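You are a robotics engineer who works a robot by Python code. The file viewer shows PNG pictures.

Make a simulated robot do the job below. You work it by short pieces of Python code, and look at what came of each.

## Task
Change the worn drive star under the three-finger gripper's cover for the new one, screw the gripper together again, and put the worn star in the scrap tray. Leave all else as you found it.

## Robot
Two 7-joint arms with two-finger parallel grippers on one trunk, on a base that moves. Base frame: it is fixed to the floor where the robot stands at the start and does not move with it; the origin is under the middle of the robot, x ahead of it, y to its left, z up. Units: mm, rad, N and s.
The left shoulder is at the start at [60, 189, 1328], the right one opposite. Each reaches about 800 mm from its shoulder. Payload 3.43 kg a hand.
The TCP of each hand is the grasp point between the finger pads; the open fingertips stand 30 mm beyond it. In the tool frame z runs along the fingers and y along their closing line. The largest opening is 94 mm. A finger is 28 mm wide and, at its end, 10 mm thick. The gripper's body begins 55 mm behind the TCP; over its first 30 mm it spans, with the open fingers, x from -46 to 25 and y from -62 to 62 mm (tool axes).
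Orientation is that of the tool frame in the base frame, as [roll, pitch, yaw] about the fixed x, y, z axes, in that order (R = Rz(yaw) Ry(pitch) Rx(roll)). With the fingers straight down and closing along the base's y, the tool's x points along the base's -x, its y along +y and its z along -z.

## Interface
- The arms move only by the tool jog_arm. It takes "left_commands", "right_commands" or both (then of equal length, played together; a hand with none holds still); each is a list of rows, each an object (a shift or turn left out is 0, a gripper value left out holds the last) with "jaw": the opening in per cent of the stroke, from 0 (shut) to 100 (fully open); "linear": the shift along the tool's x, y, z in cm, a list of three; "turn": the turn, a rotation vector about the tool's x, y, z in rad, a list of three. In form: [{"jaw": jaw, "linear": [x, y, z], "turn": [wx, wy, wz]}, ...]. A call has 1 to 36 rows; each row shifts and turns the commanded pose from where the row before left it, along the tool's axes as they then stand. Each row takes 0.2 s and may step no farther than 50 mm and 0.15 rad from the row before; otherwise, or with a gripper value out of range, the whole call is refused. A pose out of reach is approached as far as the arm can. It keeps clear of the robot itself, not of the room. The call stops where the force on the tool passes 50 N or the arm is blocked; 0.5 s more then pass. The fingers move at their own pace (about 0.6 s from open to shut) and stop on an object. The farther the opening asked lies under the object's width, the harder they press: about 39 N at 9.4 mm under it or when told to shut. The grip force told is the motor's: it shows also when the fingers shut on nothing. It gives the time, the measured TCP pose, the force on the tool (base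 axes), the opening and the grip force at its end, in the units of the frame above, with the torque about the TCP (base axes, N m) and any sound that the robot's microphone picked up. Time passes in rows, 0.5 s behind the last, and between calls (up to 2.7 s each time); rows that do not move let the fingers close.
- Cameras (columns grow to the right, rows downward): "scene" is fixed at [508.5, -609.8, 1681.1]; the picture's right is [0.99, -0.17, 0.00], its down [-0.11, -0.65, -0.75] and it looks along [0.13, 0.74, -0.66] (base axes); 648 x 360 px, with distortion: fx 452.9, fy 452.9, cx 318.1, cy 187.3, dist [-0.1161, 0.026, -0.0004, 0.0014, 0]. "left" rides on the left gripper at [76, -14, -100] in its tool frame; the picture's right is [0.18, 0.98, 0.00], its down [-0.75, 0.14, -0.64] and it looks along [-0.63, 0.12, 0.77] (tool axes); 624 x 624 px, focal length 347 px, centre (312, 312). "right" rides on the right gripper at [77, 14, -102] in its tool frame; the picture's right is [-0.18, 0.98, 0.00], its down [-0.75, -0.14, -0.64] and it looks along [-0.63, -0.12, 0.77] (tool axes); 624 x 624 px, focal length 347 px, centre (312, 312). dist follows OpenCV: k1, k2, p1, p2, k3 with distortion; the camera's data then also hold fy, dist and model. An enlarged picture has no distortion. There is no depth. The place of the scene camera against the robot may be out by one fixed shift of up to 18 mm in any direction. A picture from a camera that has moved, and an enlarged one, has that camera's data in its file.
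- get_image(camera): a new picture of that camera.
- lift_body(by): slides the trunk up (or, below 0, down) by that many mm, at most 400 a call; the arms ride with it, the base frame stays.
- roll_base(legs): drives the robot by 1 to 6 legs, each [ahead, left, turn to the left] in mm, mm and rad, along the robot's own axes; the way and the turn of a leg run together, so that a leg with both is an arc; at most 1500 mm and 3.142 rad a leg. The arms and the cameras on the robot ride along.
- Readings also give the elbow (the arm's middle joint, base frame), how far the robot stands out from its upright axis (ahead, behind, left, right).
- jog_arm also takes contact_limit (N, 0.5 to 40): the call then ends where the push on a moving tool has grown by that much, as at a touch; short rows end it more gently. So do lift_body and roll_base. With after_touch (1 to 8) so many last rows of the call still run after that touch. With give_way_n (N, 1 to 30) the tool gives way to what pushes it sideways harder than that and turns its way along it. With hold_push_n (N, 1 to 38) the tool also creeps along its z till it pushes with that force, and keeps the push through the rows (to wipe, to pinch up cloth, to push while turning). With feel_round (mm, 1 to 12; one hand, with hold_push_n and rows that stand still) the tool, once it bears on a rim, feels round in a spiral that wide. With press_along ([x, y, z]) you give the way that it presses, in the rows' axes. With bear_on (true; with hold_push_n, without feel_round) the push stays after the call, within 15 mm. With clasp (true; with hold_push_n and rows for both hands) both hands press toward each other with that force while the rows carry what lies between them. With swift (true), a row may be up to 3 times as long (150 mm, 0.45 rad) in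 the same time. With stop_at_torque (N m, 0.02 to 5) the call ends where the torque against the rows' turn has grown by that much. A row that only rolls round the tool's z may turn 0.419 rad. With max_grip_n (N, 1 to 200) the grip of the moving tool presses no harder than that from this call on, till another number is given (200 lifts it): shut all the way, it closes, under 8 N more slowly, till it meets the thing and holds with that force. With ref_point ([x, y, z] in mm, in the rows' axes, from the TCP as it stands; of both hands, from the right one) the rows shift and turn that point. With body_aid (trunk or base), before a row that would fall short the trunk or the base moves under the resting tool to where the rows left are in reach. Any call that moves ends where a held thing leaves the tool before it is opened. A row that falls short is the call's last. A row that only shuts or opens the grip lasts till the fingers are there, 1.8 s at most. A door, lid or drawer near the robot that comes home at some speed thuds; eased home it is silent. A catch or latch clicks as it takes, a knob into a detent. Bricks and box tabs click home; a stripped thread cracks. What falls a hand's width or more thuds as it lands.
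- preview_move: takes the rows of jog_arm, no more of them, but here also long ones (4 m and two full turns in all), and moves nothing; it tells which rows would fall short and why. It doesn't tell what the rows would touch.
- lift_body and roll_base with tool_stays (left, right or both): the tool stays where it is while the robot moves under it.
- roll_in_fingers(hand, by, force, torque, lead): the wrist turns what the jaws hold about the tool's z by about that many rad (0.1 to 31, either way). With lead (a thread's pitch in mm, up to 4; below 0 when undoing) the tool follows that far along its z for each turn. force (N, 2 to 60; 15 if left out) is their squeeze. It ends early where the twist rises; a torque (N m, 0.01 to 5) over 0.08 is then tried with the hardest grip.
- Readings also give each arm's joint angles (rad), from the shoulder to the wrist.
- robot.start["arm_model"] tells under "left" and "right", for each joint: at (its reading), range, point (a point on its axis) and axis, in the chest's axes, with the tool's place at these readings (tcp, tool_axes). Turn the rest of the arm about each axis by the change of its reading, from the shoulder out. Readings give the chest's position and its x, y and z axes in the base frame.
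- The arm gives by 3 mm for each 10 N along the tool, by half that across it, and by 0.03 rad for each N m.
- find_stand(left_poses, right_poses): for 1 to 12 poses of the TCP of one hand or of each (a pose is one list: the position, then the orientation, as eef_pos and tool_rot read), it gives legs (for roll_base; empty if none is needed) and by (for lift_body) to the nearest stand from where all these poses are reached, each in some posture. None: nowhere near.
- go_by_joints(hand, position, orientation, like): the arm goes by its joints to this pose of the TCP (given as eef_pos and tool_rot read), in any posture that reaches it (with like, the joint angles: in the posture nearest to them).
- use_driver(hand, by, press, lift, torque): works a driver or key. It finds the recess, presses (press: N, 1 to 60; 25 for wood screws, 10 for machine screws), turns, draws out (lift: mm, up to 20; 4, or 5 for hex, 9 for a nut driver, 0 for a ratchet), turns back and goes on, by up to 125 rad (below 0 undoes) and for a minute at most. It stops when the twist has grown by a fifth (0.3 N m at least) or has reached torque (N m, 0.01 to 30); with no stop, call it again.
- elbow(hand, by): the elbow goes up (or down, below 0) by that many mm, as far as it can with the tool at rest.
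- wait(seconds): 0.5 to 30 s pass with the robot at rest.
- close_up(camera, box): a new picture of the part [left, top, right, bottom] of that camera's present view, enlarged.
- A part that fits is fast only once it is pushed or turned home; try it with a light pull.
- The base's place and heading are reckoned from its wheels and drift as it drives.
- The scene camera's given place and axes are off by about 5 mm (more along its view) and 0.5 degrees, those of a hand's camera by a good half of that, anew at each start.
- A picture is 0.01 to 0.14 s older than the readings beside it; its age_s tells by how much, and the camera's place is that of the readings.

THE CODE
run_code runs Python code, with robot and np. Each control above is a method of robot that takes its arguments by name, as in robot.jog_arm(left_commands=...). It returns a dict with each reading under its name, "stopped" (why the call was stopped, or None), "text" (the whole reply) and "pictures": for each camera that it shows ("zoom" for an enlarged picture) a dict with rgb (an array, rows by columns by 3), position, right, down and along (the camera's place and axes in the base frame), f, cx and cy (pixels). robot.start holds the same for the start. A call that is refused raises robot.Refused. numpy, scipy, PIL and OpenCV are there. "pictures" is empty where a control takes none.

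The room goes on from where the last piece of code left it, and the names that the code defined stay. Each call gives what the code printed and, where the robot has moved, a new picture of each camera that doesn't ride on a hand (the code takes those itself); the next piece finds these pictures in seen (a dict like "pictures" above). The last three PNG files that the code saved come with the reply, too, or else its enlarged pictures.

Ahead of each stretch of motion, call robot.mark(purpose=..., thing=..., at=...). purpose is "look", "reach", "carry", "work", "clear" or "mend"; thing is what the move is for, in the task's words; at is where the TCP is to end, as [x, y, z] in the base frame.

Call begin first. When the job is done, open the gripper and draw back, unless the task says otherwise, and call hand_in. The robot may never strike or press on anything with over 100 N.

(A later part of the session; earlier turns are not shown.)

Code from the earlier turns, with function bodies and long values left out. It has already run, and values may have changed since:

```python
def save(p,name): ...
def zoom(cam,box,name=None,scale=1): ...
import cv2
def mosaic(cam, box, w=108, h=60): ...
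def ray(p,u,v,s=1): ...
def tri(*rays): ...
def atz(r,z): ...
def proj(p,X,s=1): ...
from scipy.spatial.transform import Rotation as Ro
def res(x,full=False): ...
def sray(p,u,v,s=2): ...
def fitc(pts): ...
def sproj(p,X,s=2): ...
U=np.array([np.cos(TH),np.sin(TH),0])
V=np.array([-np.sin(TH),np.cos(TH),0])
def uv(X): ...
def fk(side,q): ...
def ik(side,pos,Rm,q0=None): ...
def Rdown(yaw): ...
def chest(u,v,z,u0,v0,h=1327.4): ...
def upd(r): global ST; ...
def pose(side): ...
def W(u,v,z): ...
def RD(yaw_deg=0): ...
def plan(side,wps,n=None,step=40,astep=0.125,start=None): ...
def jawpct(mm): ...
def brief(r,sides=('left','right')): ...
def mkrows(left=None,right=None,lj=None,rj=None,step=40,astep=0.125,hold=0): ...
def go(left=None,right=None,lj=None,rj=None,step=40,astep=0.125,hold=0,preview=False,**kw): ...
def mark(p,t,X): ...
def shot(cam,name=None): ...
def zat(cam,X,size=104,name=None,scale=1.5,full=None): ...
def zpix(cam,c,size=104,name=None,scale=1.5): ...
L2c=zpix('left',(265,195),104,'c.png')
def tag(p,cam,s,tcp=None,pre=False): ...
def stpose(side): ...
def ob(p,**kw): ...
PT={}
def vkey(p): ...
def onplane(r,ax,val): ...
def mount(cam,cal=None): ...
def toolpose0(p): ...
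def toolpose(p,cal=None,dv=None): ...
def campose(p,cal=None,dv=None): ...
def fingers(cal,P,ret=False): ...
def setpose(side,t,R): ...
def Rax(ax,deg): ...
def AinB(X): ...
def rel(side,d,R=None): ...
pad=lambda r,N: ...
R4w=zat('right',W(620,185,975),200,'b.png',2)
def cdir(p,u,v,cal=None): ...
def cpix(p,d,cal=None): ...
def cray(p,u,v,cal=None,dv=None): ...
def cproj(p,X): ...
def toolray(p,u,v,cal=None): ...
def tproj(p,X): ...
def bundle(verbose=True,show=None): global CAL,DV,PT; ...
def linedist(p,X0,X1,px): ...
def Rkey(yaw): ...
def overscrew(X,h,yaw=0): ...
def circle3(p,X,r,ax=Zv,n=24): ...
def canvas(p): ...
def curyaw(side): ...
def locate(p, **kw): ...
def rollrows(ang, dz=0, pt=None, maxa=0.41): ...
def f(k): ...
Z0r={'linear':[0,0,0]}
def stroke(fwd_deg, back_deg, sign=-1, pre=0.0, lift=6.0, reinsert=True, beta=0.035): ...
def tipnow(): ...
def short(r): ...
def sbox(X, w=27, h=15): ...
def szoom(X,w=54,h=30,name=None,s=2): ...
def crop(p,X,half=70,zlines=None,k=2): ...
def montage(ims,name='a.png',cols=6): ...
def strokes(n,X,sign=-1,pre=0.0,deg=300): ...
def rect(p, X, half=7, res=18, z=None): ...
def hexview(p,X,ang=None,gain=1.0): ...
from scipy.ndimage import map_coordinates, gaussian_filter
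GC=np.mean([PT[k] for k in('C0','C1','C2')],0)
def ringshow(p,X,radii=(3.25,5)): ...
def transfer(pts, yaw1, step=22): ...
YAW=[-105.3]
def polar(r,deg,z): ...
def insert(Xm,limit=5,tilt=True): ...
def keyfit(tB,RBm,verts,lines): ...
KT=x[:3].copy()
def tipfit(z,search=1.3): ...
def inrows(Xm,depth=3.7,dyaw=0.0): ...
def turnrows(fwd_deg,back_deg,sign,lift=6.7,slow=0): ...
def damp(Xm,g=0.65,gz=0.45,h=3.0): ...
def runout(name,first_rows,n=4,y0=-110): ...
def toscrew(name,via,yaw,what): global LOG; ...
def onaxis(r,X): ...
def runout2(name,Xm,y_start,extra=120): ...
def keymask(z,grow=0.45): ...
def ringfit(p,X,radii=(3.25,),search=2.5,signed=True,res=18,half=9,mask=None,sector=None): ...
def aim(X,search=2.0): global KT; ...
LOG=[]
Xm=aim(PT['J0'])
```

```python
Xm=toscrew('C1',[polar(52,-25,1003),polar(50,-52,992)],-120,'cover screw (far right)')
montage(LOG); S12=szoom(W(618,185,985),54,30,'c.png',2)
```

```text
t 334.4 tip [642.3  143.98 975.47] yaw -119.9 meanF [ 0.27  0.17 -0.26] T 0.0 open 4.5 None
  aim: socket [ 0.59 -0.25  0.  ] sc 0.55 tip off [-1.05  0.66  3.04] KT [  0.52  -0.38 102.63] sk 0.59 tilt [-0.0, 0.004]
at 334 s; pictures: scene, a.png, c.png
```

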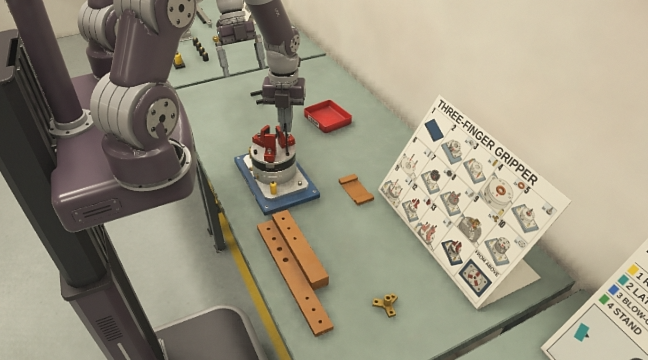

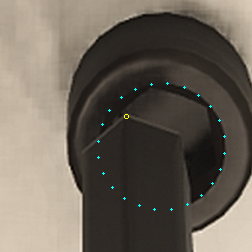

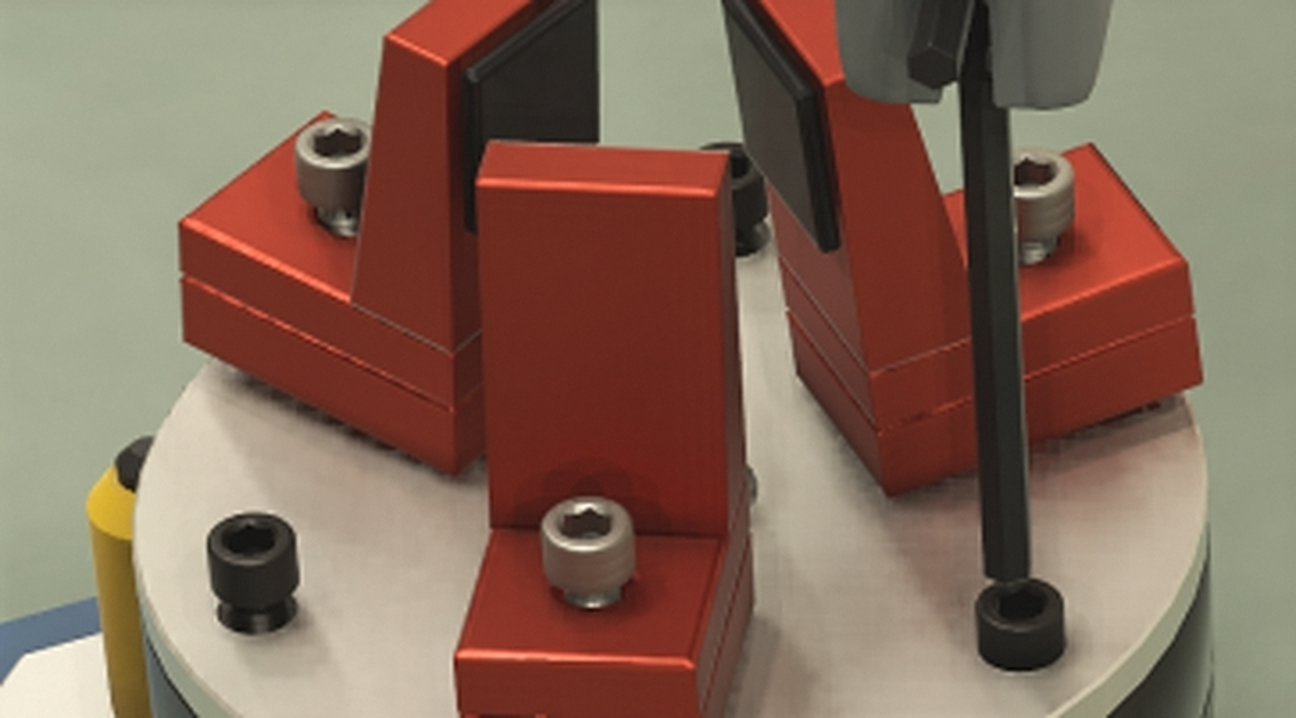

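```python
runout2('C1',Xm,-120,extra=120)
```

```text
t 342.8 tip [642.62 144.27 977.37] yaw -109.9 meanF [-0.11 -0.38 -0.2 ] T 0.02 open 4.5 None
  aim: socket [0.59 0.66 0.  ] sc 0.55 tip off [-0.4   0.05  3.16] KT [  0.57  -0.38 102.63] sk 0.59 tilt [-0.001, -0.003]
t 350.5 tip [643.27 144.03 978.37] yaw -110.2 meanF [ 0.56 -0.58  0.  ] T -0.01 open 4.5 None
  aim: socket [1.08 0.87 0.  ] sc 0.52 tip off [0.46 0.42 3.49] KT [  0.77  -0.43 102.63] sk 0.63 tilt [0.0, -0.001]
t 357.9 tip [643.6  143.54 979.17] yaw -110.5 meanF [ 0.48 -0.14  0.3 ] T -0.01 open 4.5 None
  aim: socket [1.71 0.24 0.  ] sc 0.53 tip off [-0.08 -0.67  3.55] KT [  0.77  -0.33 102.63] sk 0.6 tilt [-0.001, -0.001]
t 365.3 tip [642.24 143.4  981.97] yaw -110.5 meanF [ 0.4  -0.43 -0.4 ] T 0.01 open 4.5 None
  aim: socket [-0.53 -0.18  0.  ] sc 0.5 tip off [0.91 0.45 5.16] KT [  1.02  -0.28 102.63] sk 0.63 tilt [0.0, -0.0]
t 371.4 tip [643.08 143.87 981.37] yaw 69.6 meanF [-0.03 -0.1   0.2 ] T 0.02 open 4.5 None
  aim: socket [-0.39  0.24  0.  ] sc 0.41 tip off [1.52 1.07 3.92] KT [  0.97  -0.28 102.63] sk 0.57 tilt [-0.0, 0.006]
t 374.3 tip [641.96 143.73 980.97] yaw -170.5 meanF [0.18 0.26 0.2 ] T 0.02 open 4.5 None
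at 374 s; pictures: scene, a.png
```

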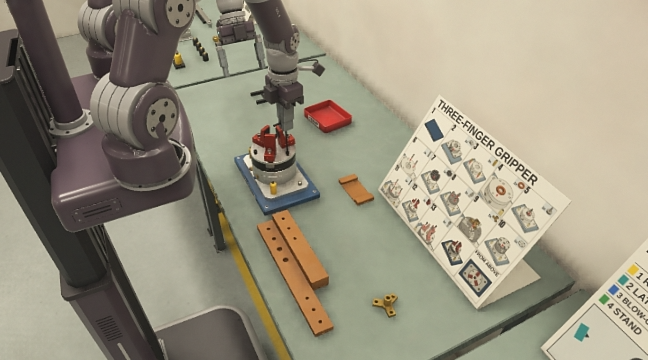

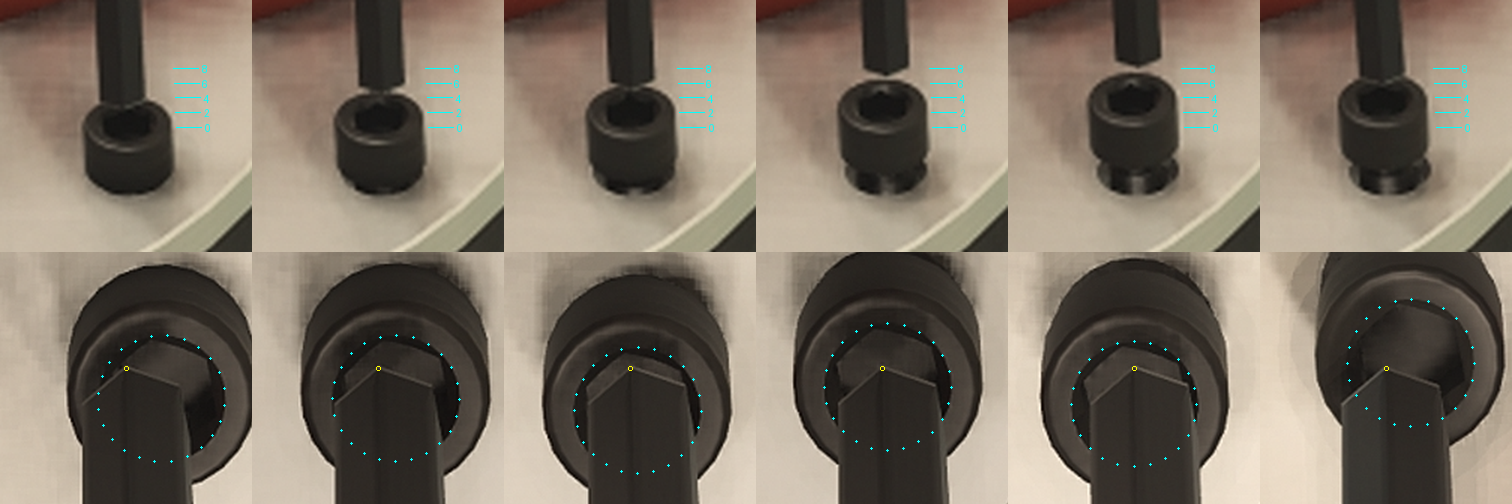

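```python
def cyl(X):
    d=uv(X)-uv(GC); return round(float(np.hypot(d[0],d[1])),1),round(float(np.degrees(np.arctan2(d[1],d[0]))),1),round(float(X[2]),1)
for a,b in [((605,988),(511,581)),((862,943),(870,645)),((868,1015),(854,752)),((612,1053),(497,692)),((592,1085),(503,811)),((801,1051),(796,860)),((544,742),(570,303)),((761,701),(875,358))]:
    X,e=tri(cray(R4w,*a),cray(L2c,*b)); print(uv(X)-uv(GC)*[1,1,0],e)
def padrows(*rs):
    N=max(map(len,rs)); return [r+[Z0r]*(N-len(r)) for r in rs]
t0=tipnow()
rrows=transfer([W(t0[0],t0[1]-2,1000),W(630,90,1020),W(560,-120,985),PT['e1']+[0,0,14]],0,step=34)
JG={'J1':(120,-60),'J0':(0,0),'J2':(-120,60)}
pre=polar(25,120,1075)
lrows=[{'linear':[0,0,0],'jaw':jawpct(46)}]+[Z0r]*3+plan('left',[(pre+V*45+[0,0,18],RD(-63)),(pre,RD(-60))],step=28)
lrows,rrows=padrows(lrows,rrows+[Z0r]); print(len(lrows),robot.preview_move(left_commands=lrows,right_commands=rrows)['text'])
```

```text
[  19.57  -12.67 1028.57] [0.01, 0.01]
[  20.04   12.63 1027.57] [0.08, 0.08]
[  27.85   12.89 1028.49] [0.1, 0.1]
[  28.89  -12.68 1026.33] [0.17, 0.17]
[ 58.61 -12.72 987.71] [0.03, 0.03]
[ 58.4   13.05 988.07] [0.12, 0.12]
[ 19.67 -12.76 972.02] [0.07, 0.07]
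[ 19.41  12.88 972.24] [0.04, 0.04]
17 every row is in reach
at 374 s; pictures: scene
```

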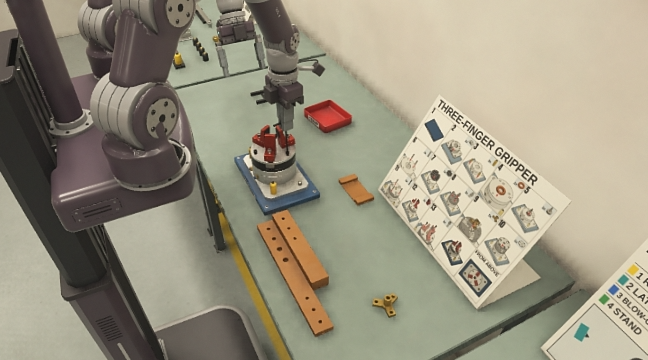

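```python
mark('reach','near-left jaw',polar(25,120,1036))
r=upd(robot.jog_arm(left_commands=lrows,right_commands=rrows,swift=True)); brief(r)
L12=zat('left',polar(25,120,995),260,'a.png',1.6); R12=zat('right',PT['e1'],130,'b.png',1.3)
```

```text
left uvz [ 605.2   208.26 1074.  ] z-axis [0.005, 0.001, -1.0] yaw -59.93 open 45.9 grip 0.1 F [-0.58  0.17  0.3 ] T [0.016, -0.015, -0.03]
right uvz [ 529.55 -218.71  990.4 ] z-axis [-0.004, -0.002, -1.0] yaw -0.56 open 4.5 grip 39.0 F [ 0.52  0.37 -0.9 ] T [0.012, 0.007, 0.01]
t 378.7 stopped None ["left joints allow a turn about the tool's z of: [2.269, -3.665]", "right joints allow a turn about the tool's z of: [6.283, -5.236]"]
at 379 s; pictures: scene, a.png, b.png
```

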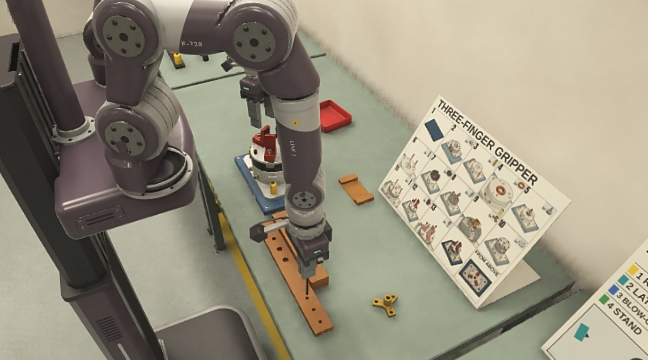

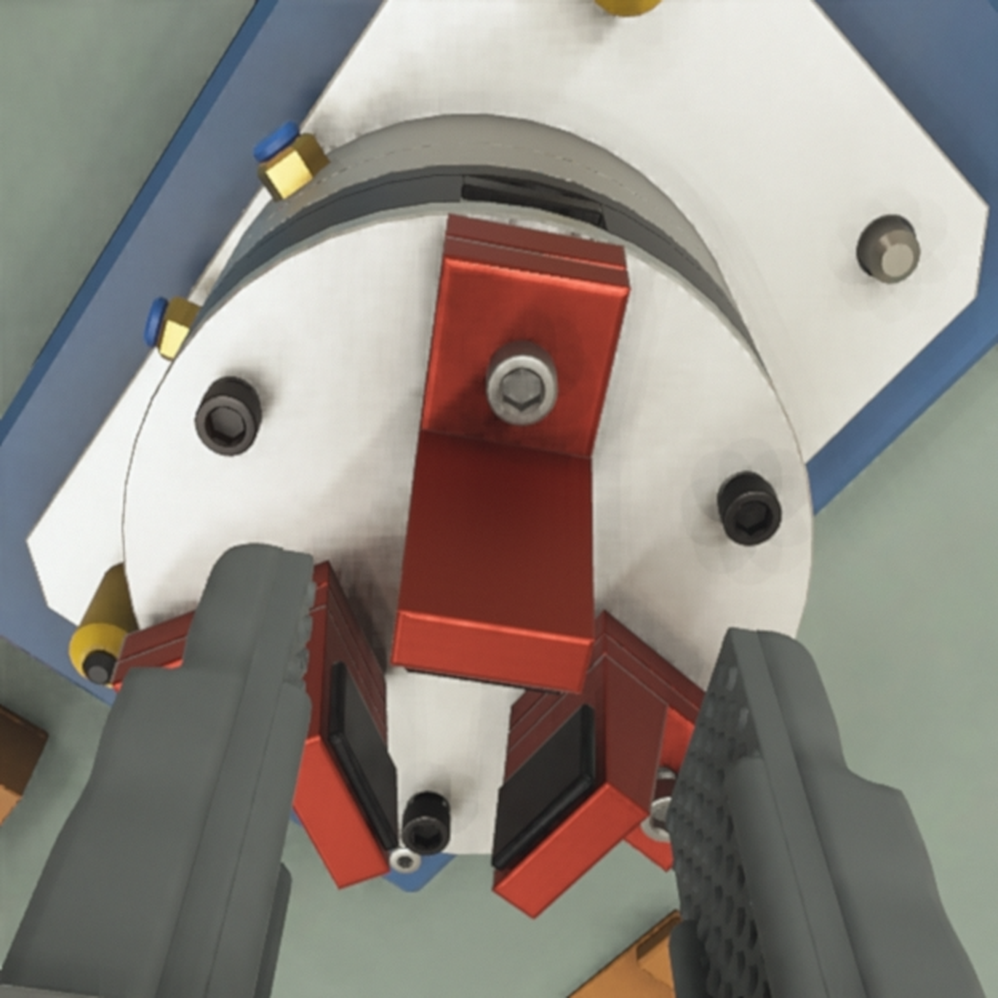

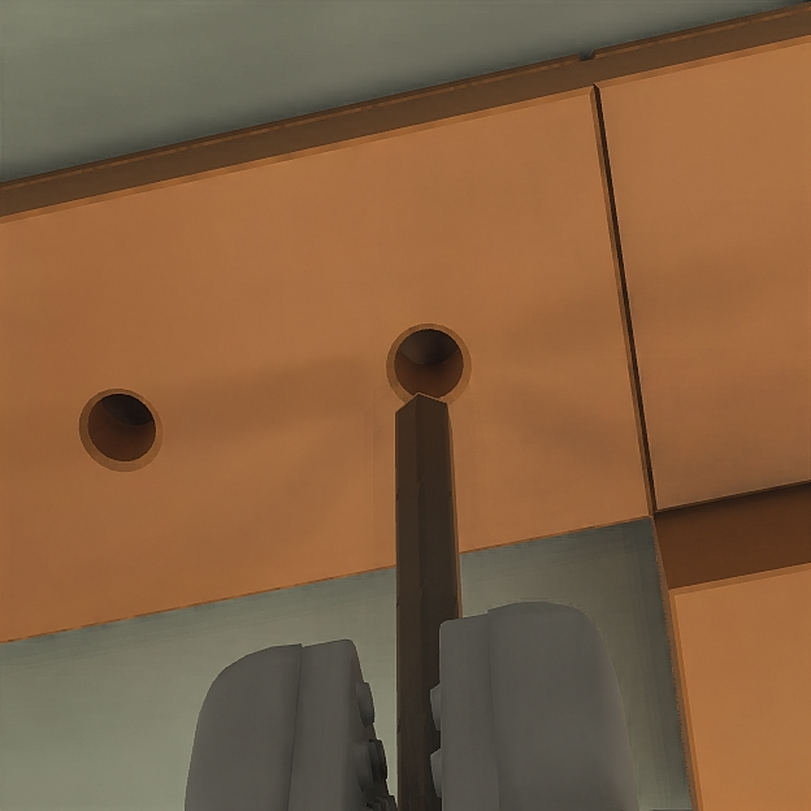

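```python
for k in ('C0','C1','C2'): PT[k+'u']=PT[k]+[0,0,4.05]
ob(R12,e1=(428,365),e2=(120,430))
tA,RAm=locate(L12,C0u=(226,425),C2u=(749,518),C1u=(426,832),Bfr=(403,859)); setpose('left',tA,RAm); print(uv(tA))
cs=[atz(cray(L12,*q),1026.5) for q in [(400,612),(594,638),(583,692),(393,665)]]; print([cyl(c) for c in cs],cyl(np.mean(cs,0)))
g=polar(25,120,1035)
go(left=[(g,RD(-60))],lj=38,step=16)
r=upd(robot.jog_arm(left_commands=[{'jaw':0}],max_grip_n=20)); brief(r,['left'])
JPOSE={'J1':pose('left')}
mark('carry','near-left jaw',g+[0,0,30])
r=upd(robot.jog_arm(left_commands=[{'linear':[0,0,-0.4]}]*6,contact_limit=7)); brief(r,['left'])
L13=zat('left',polar(35,120,1000),220,'a.png',1.5)
```

```text
locate dv [ 0.51 -0.    1.3 ] res 2.13
[ 605.69  207.62 1075.15]
[(26.7, 147.4, 1026.5), (28.0, 91.5, 1026.5), (21.3, 79.8, 1026.5), (19.9, 157.6, 1026.5)] (20.1, 118.1, 1026.5)
left uvz [ 605.19  206.8  1034.5 ] z-axis [0.002, 0.001, -1.0] yaw -59.93 open 37.8 grip 0.0 F [-0.85 -0.06 -0.2 ] T [0.029, -0.008, 0.0]
t 380.1 stopped None ["left joints allow a turn about the tool's z of: [2.269, -3.84]"]
left uvz [ 605.33  207.28 1034.9 ] z-axis [0.0, -0.002, -1.0] yaw -60.04 open 25.4 grip 18.3 F [ 1.08 -0.21  1.9 ] T [0.01, -0.107, -0.02]
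t 381.4 stopped None ['left_mean force: [0.07, 0.1, 0.49]', 'right_mean force: [-0.01, 0.0, -0.27]', "left joints allow a turn about the tool's z of: [2.269, -3.84]"]
left uvz [ 603.15  207.29 1058.  ] z-axis [-0.002, -0.001, -1.0] yaw -60.04 open 25.4 grip 18.2 F [ 0.03  0.1  -0.7 ] T [-0.034, -0.011, 0.01]
t 383.0 stopped None ["left joints allow a turn about the tool's z of: [2.094, -3.665]"]
at 383 s; pictures: scene, a.png
```

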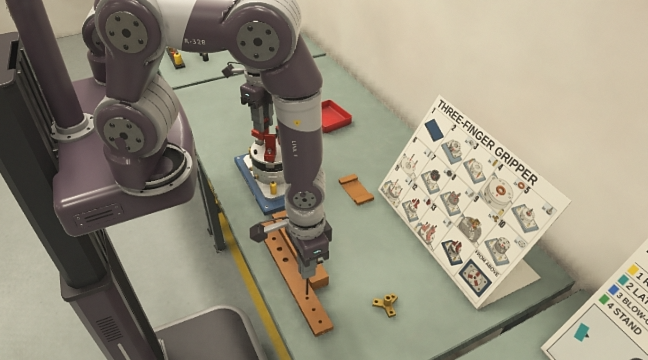

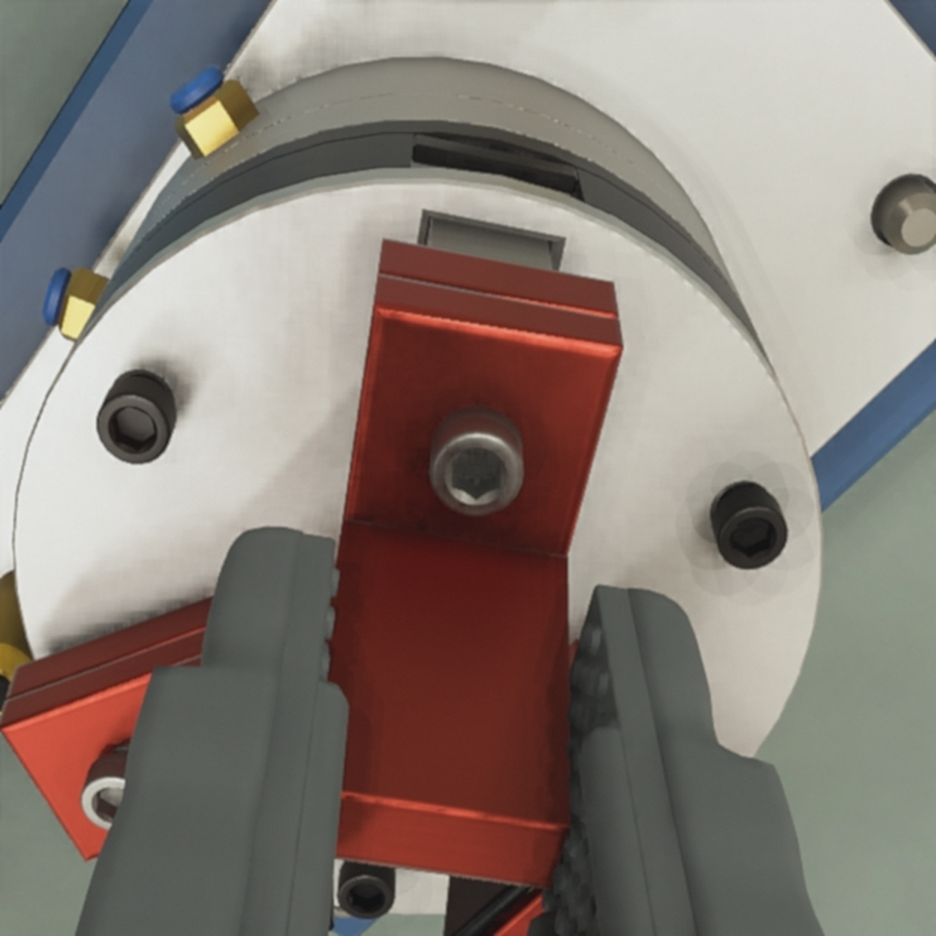

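```python
ZT=860.8
def Ry(deg): return Ro.from_rotvec([0,np.radians(deg),0]).as_matrix()
JS={'J1':W(545,375,0),'J0':W(625,375,0),'J2':W(580,455,0)}
zr=zat('right',PT['e1'],104); dk,sk=tipfit(zr); KT=KT+dk
E1,sc=ringfit(zr,PT['e1'],radii=(4.45,),signed=False,mask=keymask(zr)); setpose('right',*toolpose(zr)); print(KT,uv(E1-PT['e1']),sc)
ringshow(zr,E1,(3.5,4.45)).save('b.png')
Rk=Rax(V,5)@RD(0); print(uv(Rk[:,2]))
tipin=E1+[0,0,-9]-U*0.25
lp=pose('left')[0]; spot=JS['J1']+[0,0,ZT+63.5]
lw=[(lp+[0,0,12]+V*22-U*10,None),(W(560,330,1045),RD(-60)@Ry(-3)),(spot+[0,0,45],RD(-60)@Ry(-4.6)),(spot+[0,0,6],None)]
rw=[(E1+[0,0,3]+U*0.1-Rk@KT,Rk),(tipin-Rk@KT,Rk)]
go(left=lw,right=rw,preview=True)
```

```text
[  1.07  -0.43 102.63] [-0.12  0.51  0.  ] 0.2983591005834561
[-0.09  0.   -1.  ]
9 rows: every row is in reach
at 383 s; pictures: scene, b.png
```

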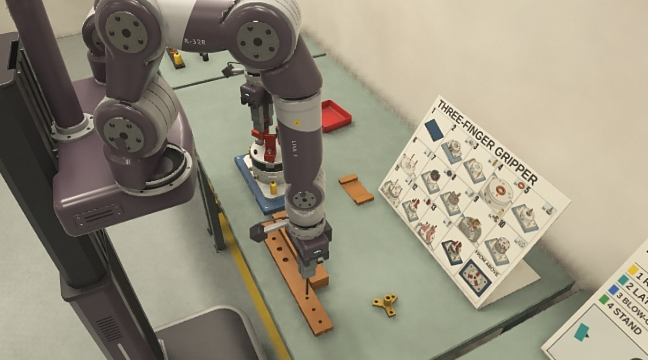

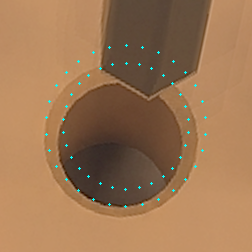

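```python
def touchdown(side,maxmm=12,limit=3,step=2.0):
    p,R=pose(side); d=R.T@np.array([0,0,-step/10])
    r=upd(robot.jog_arm(**{side+'_commands':[{'linear':[float(x) for x in d]}]*int(np.ceil(maxmm/step))},contact_limit=limit))
    print('touch',uv(pose(side)[0]),'F',uv(np.array(r[side+'_contact_force'])),(r['stopped'] or 'NO CONTACT')[:20]); return r
mark('carry','near-left jaw',spot)
go(left=lw,step=32)
touchdown('left',14)
JPARK={'J1':pose('left')}
L14=zat('left',JS['J1']+[0,0,ZT+30],220,'a.png',1.2)
zr=zat('right',PT['e1'],104)
E1,sc=ringfit(zr,PT['e1'],radii=(4.25,),signed=False,mask=keymask(zr)); setpose('right',*toolpose(zr)); print(KT,uv(E1-PT['e1']),sc)
ringshow(zr,E1,(3.5,4.25)).save('b.png')
```

```text
left uvz [547.63 377.19 930.9 ] z-axis [0.04, -0.064, -0.997] yaw -60.16 open 25.4 grip 18.2 F [-0.77 -0.5  -0.3 ] T [0.022, 0.004, 0.01]
t 385.6 stopped None ["left joints allow a turn about the tool's z of: [1.047, -6.283]"]
touch [546.43 375.25 924.8 ] F [-0.45  0.96 -1.  ] stopped in row 5 (le
[  1.07  -0.43 102.63] [-0.47  0.09  0.  ] 0.425086179316635
at 387 s; pictures: scene, a.png, b.png
```

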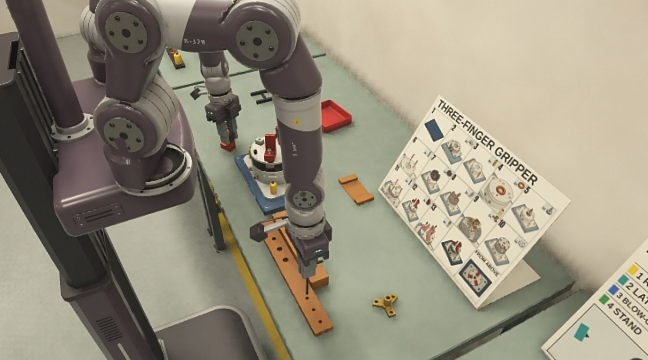

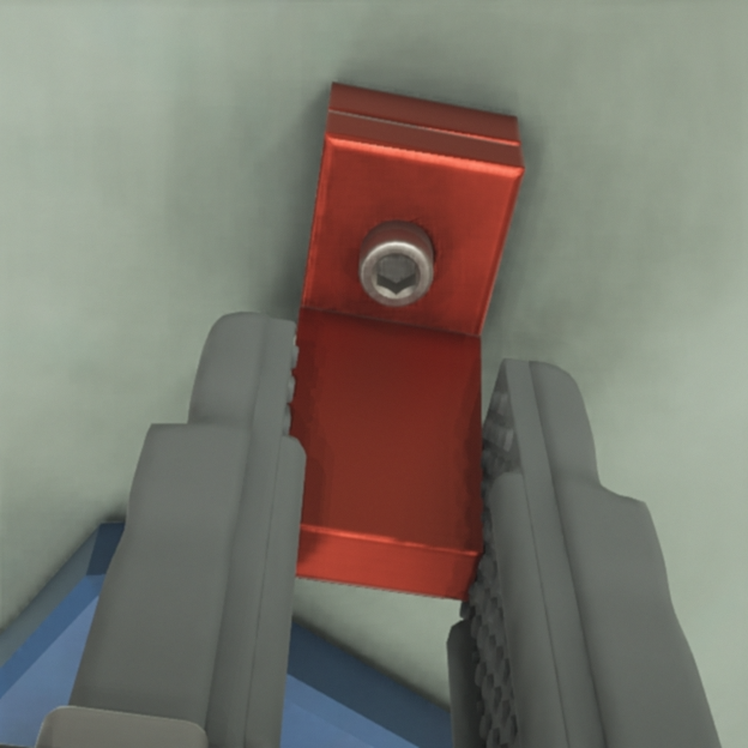

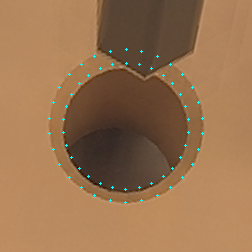

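```python
rrows=plan('right',[(E1+[0,0,2.5]+U*0.3-Rk@KT,Rk)],n=3)+[Z0r]
dn=Rk.T@(np.array([0,0,-2.0])-U*0.06)
rrows+=[{'linear':[float(x) for x in dn/10]}]*9
lrows=[{'jaw':jawpct(42)}]+[Z0r]*(len(rrows)-1)
mark('carry','hex key',E1+[0,0,91])
r=upd(robot.jog_arm(right_commands=rrows,left_commands=lrows,contact_limit=4)); brief(r); print(tipnow())
S13=szoom(PT['e1']+[0,0,50],108,60,'a.png',2); R13=zat('right',PT['e1'],104,'b.png',1.0)
```

```text
left uvz [546.46 375.35 925.2 ] z-axis [0.037, -0.063, -0.997] yaw -60.16 open 42.4 grip 0.0 F [-0.48 -0.59  0.4 ] T [-0.008, -0.029, -0.01]
right uvz [ 538.21 -218.65  965.5 ] z-axis [-0.09, -0.0, -0.996] yaw -0.16 open 4.5 grip 39.4 F [ 0.24 -0.59 -0.5 ] T [-0.096, 0.028, 0.02]
t 390.2 stopped stopped in row 13 (right hand): the force on the tool changed by as much as was asked; the commanded pose now lies on the row's line, as far along as the tool got ["left joints allow a turn about the tool's z of: [1.047, -6.283]", "right joints allow a turn about the tool's z of: [3.316, -5.236]", "stopped in row 13 (right hand): the force on the tool changed by as much as was asked; the commanded pose now lies on the row's line, as far along as the tool got"]
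[ 527.92 -219.11  863.38]
at 390 s; pictures: scene, a.png, b.png
```

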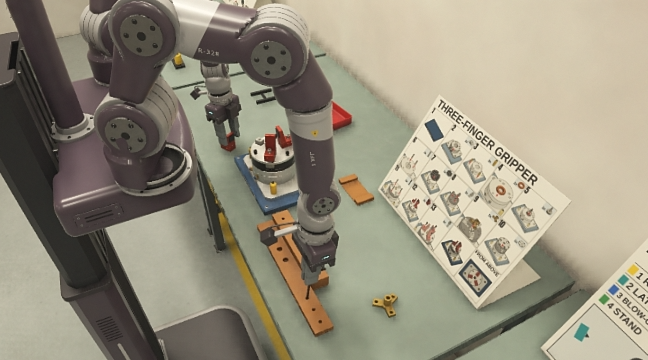

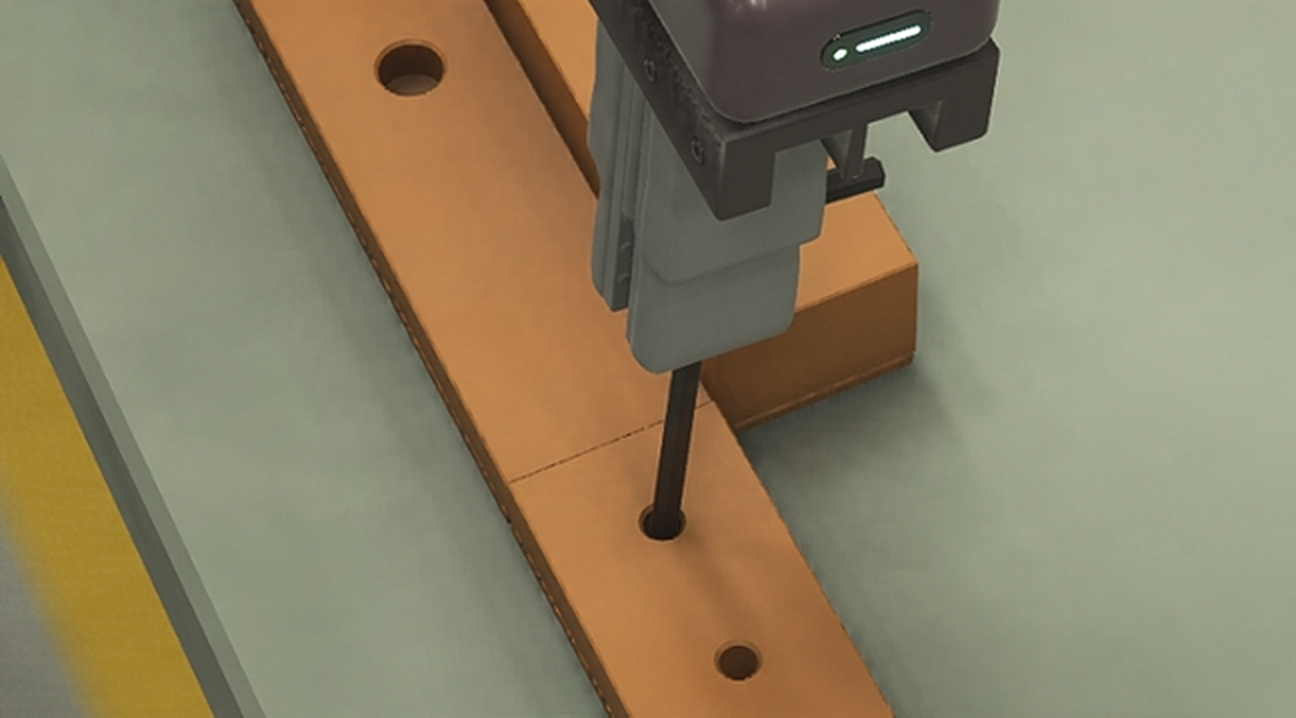

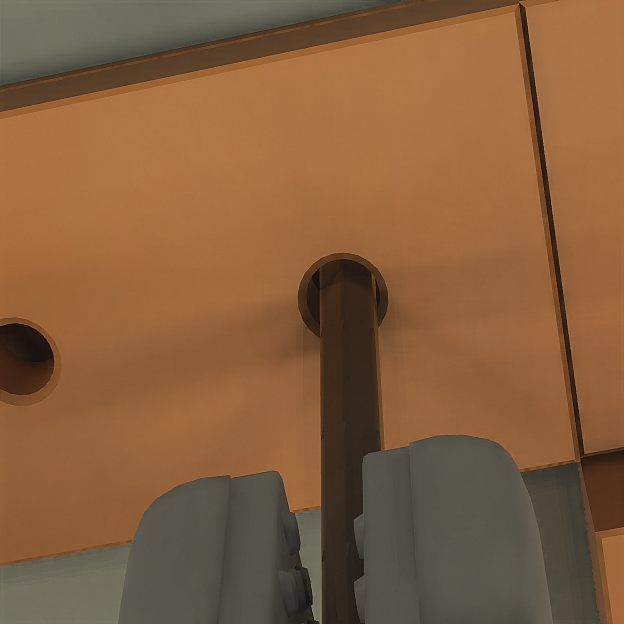

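```python
KPARK=pose('right')
mark('clear','hex key',KPARK[0]+[0,0,45])
r=upd(robot.jog_arm(right_commands=[{'jaw':jawpct(9)},{'jaw':jawpct(13)},{'jaw':jawpct(26)}])); brief(r,['right'])
S14=szoom(PT['e1']+[0,0,50],108,60,'a.png',2); R14=zat('right',PT['e1']+[0,0,60],150,'b.png',1.3)
```

```text
right uvz [ 538.73 -217.97  964.5 ] z-axis [-0.09, 0.003, -0.996] yaw -0.1 open 26.7 grip 0.1 F [ 0.67 -0.2  -0.5 ] T [0.003, 0.01, 0.0]
t 391.6 stopped None ['left_mean force: [0.04, 0.09, 0.02]', 'right_mean force: [0.05, -0.08, 0.05]', "right joints allow a turn about the tool's z of: [3.316, -5.236]"]
at 392 s; pictures: scene, a.png, b.png
```

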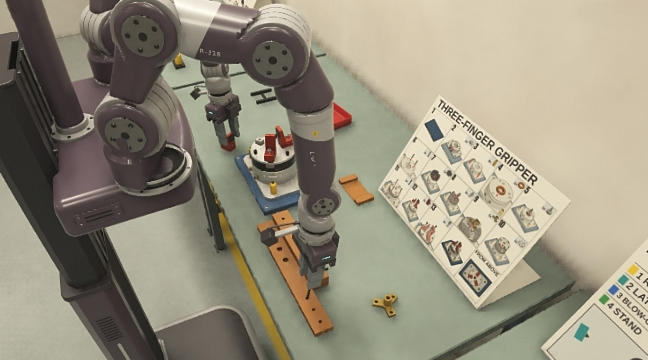

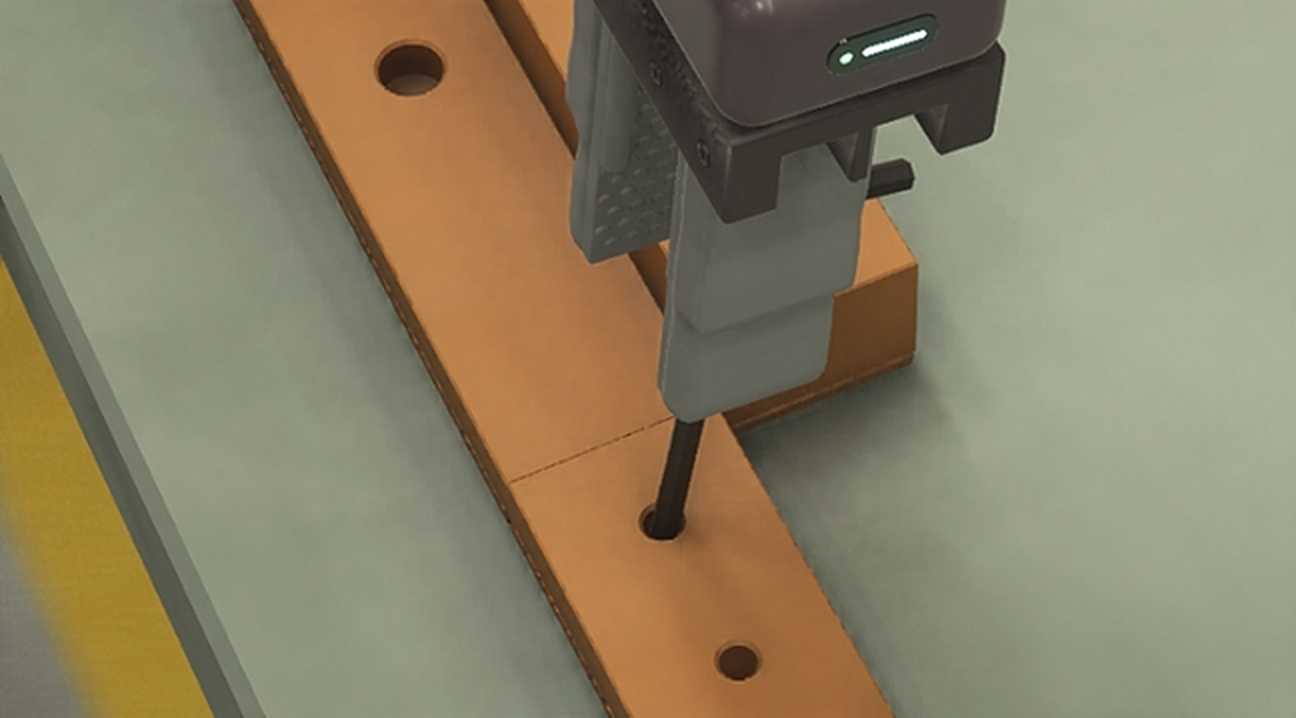

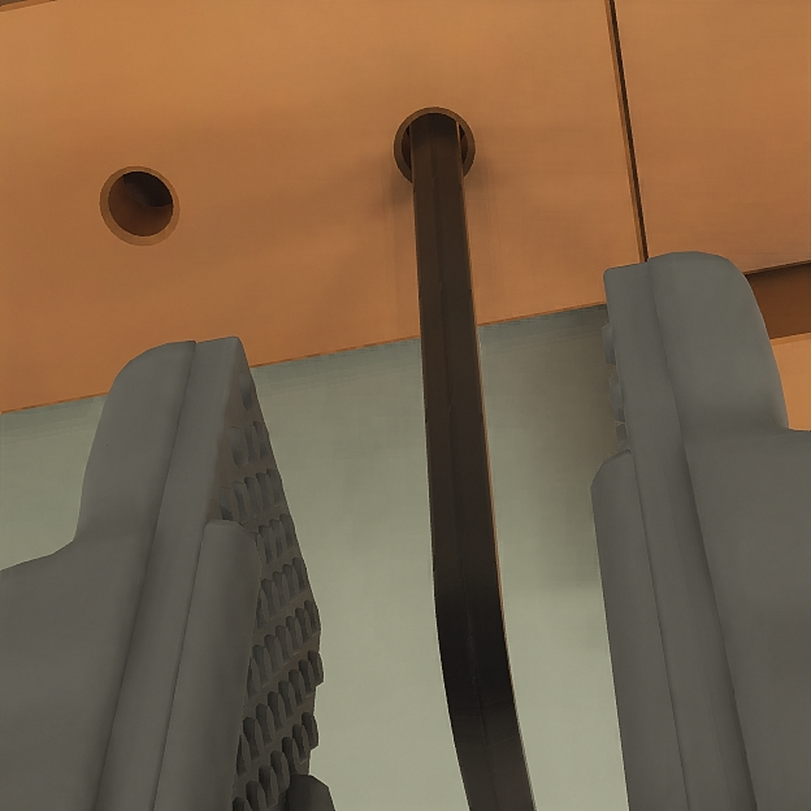

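```python
lp,lR=pose('left'); rp,rR=pose('right')
pre=polar(23,0,1072)
lw=[(lp-lR[:,2]*42,None),(W(580,310,1055),RD(-35)),(pre+V*25+[0,0,6],RD(-5)),(pre,RD(0))]
rw=[(rp-rR[:,2]*42,None),(W(560,-150,1030),RD(0)),(W(575,-50,1030),RD(0))]
mark('reach','far jaw',polar(23,0,1035))
go(left=lw,right=rw,lj=(42,0),step=36)
L15=zat('left',polar(10,0,985),280,'a.png',1.6); R15=zat('right',PT['hi2'],260,'b.png',1.6)
```

```text
left uvz [ 641.07  185.96 1072.7 ] z-axis [0.001, 0.004, -1.0] yaw 0.13 open 42.4 grip 0.1 F [-0.07  0.12 -0.1 ] T [-0.029, 0.008, 0.02]
right uvz [ 573.76  -52.02 1030.4 ] z-axis [-0.003, -0.002, -1.0] yaw 0.01 open 26.7 grip 0.1 F [ 0.   0.  -0.3] T [0.007, -0.012, 0.02]
t 394.7 stopped None ["left joints allow a turn about the tool's z of: [3.316, -2.618]", "right joints allow a turn about the tool's z of: [2.793, -5.934]"]
at 395 s; pictures: scene, a.png, b.png
```

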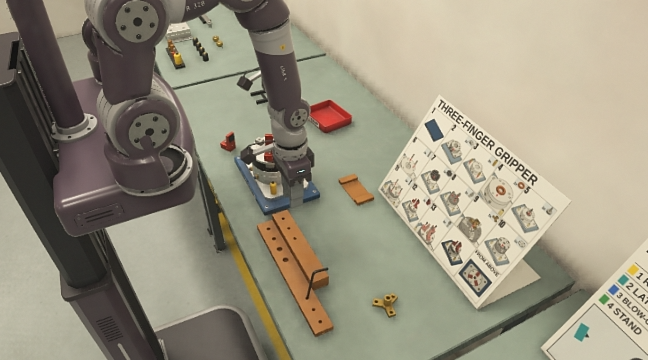

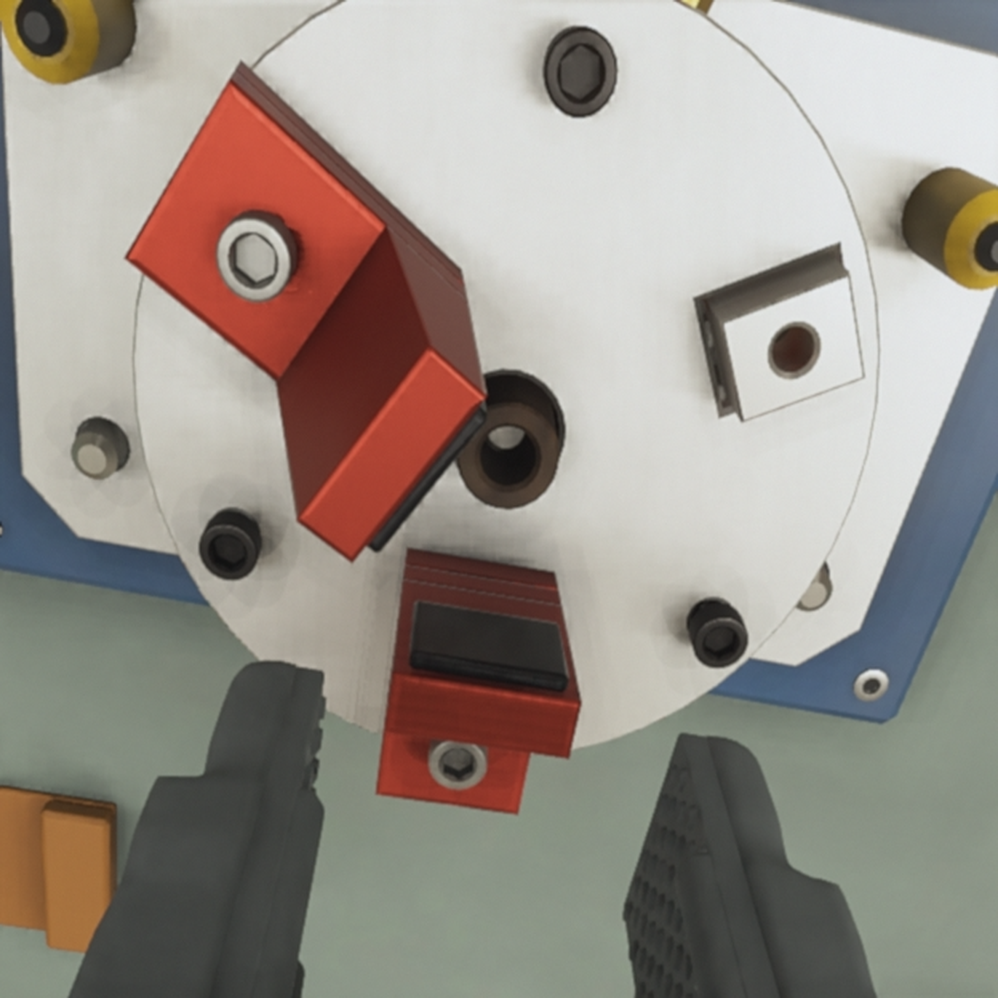

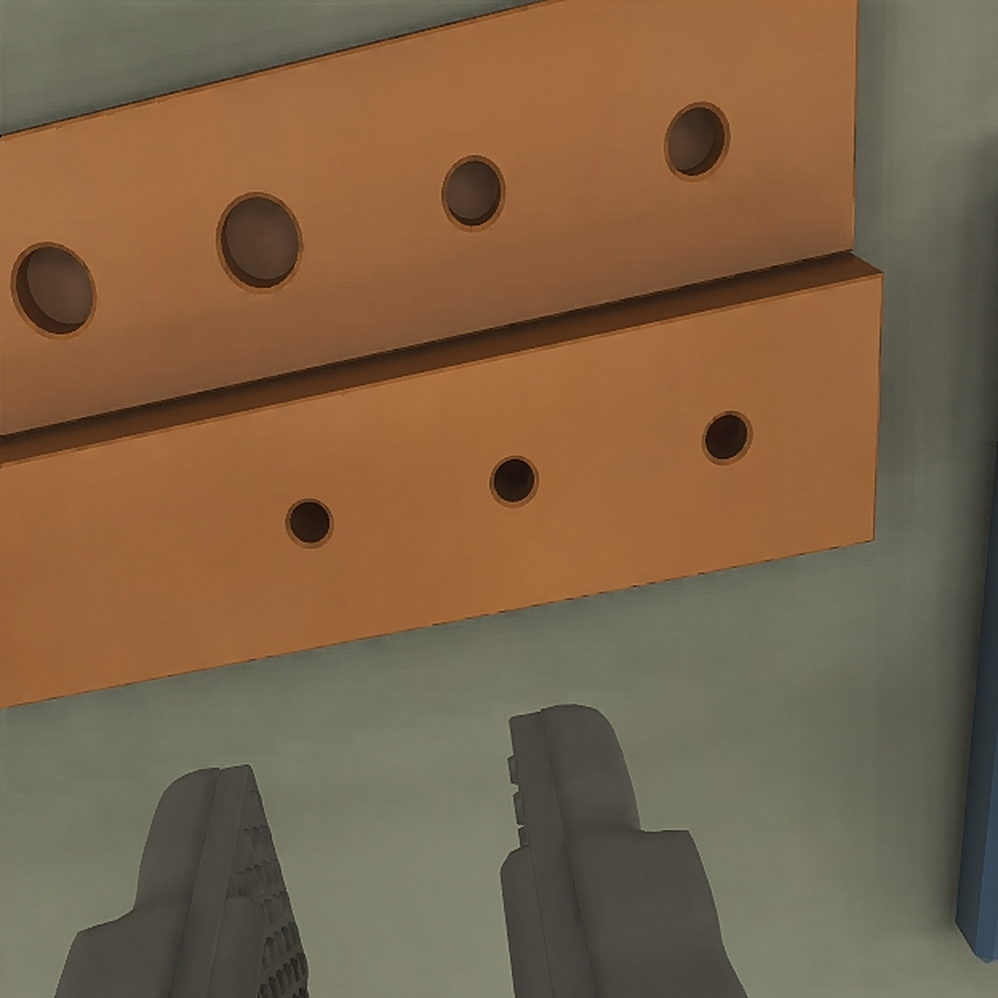

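```python
ob(R15,hi1=(727,437),hi2=(514,481),hi3=(310,523),lo1=(698,141),lo2=(474,193))
ob(L15,C0u=(580,75),C1u=(228,551),C2u=(717,640),Bfl=(871,686),P1=(794,349)); ob(L12,C0u=(226,425),C2u=(749,518),C1u=(426,832),Bfr=(403,859))
L15p=zat('left',polar(44,120,980),80)
tA,RAm=locate(L15,C0u=(580,75),C1u=(228,551),C2u=(717,640),Bfl=(871,686)); setpose('left',tA,RAm)
ZT=861.3
def takejaw(name,ang,yaw,what):
    g=polar(24.5,ang,1035)
    go(left=[(g,RD(yaw))],lj=37,step=16)
    r=upd(robot.jog_arm(left_commands=[{'jaw':0}])); print('open',r['left_opening'],r['left_finger_force']); JPOSE[name]=pose('left')
    mark('carry',what,JS[name]+[0,0,924.5])
    r=upd(robot.jog_arm(left_commands=[{'linear':[0,0,-0.5]}]*4,contact_limit=7)); brief(r,['left']); return r
r=takejaw('J0',0,0,'far jaw')
if not r['stopped']:
    lp=pose('left')[0]; spot=JS['J0']+[0,0,924.5]
    go(left=[(lp+[0,0,10]+U*8+V*20,None),(W(640,320,1040),RD(0)@Ry(3)),(spot+[0,0,40],RD(0)@Ry(4.6)),(spot+[0,0,5],None)],step=32)
    touchdown('left',12); JPARK['J0']=pose('left')
L16=zat('left',JS['J0']+[0,0,ZT+30],260,'a.png',1.2)
```

```text
locate dv [-0.46  0.34  0.97] res 1.62
left uvz [ 641.56  185.5  1033.8 ] z-axis [-0.006, -0.005, -1.0] yaw 0.19 open 37.5 grip 0.1 F [-0.37  0.52  0.6 ] T [-0.025, -0.014, 0.0]
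t 396.1 stopped None ["left joints allow a turn about the tool's z of: [3.316, -2.793]"]
open 25.6 12.5
left uvz [ 643.75  186.21 1054.4 ] z-axis [-0.002, -0.006, -1.0] yaw -0.27 open 25.5 grip 18.7 F [-0.46 -0.49 -1.8 ] T [0.037, 0.02, -0.02]
t 398.0 stopped None ["left joints allow a turn about the tool's z of: [3.316, -2.793]"]
left uvz [623.51 376.19 928.7 ] z-axis [-0.077, -0.005, -0.997] yaw 0.13 open 25.5 grip 18.6 F [-0.52  0.36 -0.8 ] T [-0.003, -0.01, -0.02]
t 401.1 stopped None ["left joints allow a turn about the tool's z of: [3.142, -3.142]"]
touch [621.75 375.15 924.5 ] F [ 0.3   0.33 -0.4 ] stopped in row 4 (le
at 402 s; pictures: scene, a.png
```

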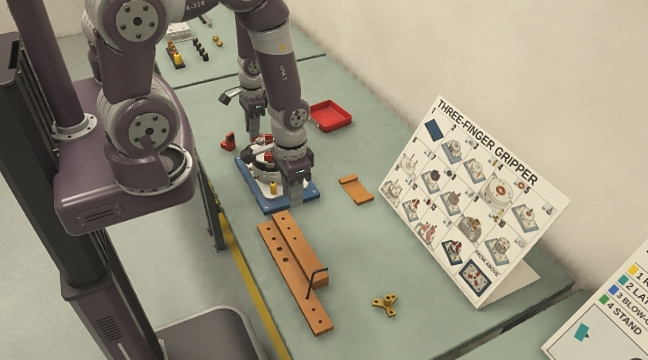

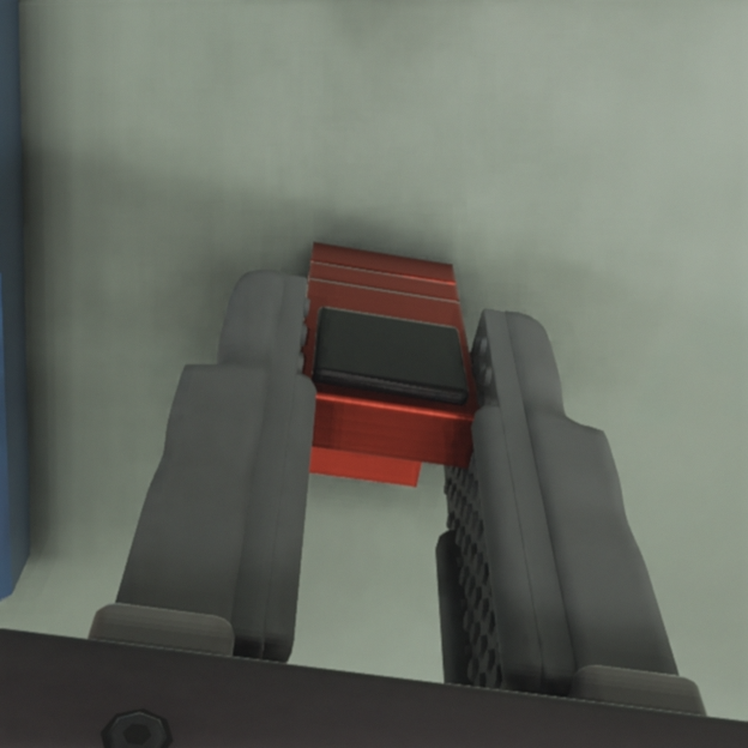

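```python
def release_go(side,jaw,wps,wait=2,**kw):
    rows=[{'jaw':jawpct(jaw)}]+[Z0r]*(wait-1)+plan(side,wps,**kw)
    r=upd(robot.jog_arm(**{side+'_commands':rows})); brief(r,[side]); return r
lp,lR=pose('left'); pre=polar(24.5,-120,1070)
mark('reach','near-right jaw',polar(24.5,-120,1035))
release_go('left',42,[(lp-lR[:,2]*42,None),(W(618,300,1050),RD(25)),(pre+V*25+[0,0,6],RD(55)),(pre,RD(60))],wait=1,step=36)
L17=zat('left',polar(10,-120,985),280,'a.png',1.6)
```

```text
left uvz [ 606.88  162.12 1067.9 ] z-axis [-0.001, 0.005, -1.0] yaw 59.89 open 42.2 grip 0.1 F [ 0.19 -0.06 -0.5 ] T [-0.003, -0.01, -0.01]
t 405.9 stopped None ["left joints allow a turn about the tool's z of: [4.538, -1.571]"]
at 406 s; pictures: scene, a.png
```

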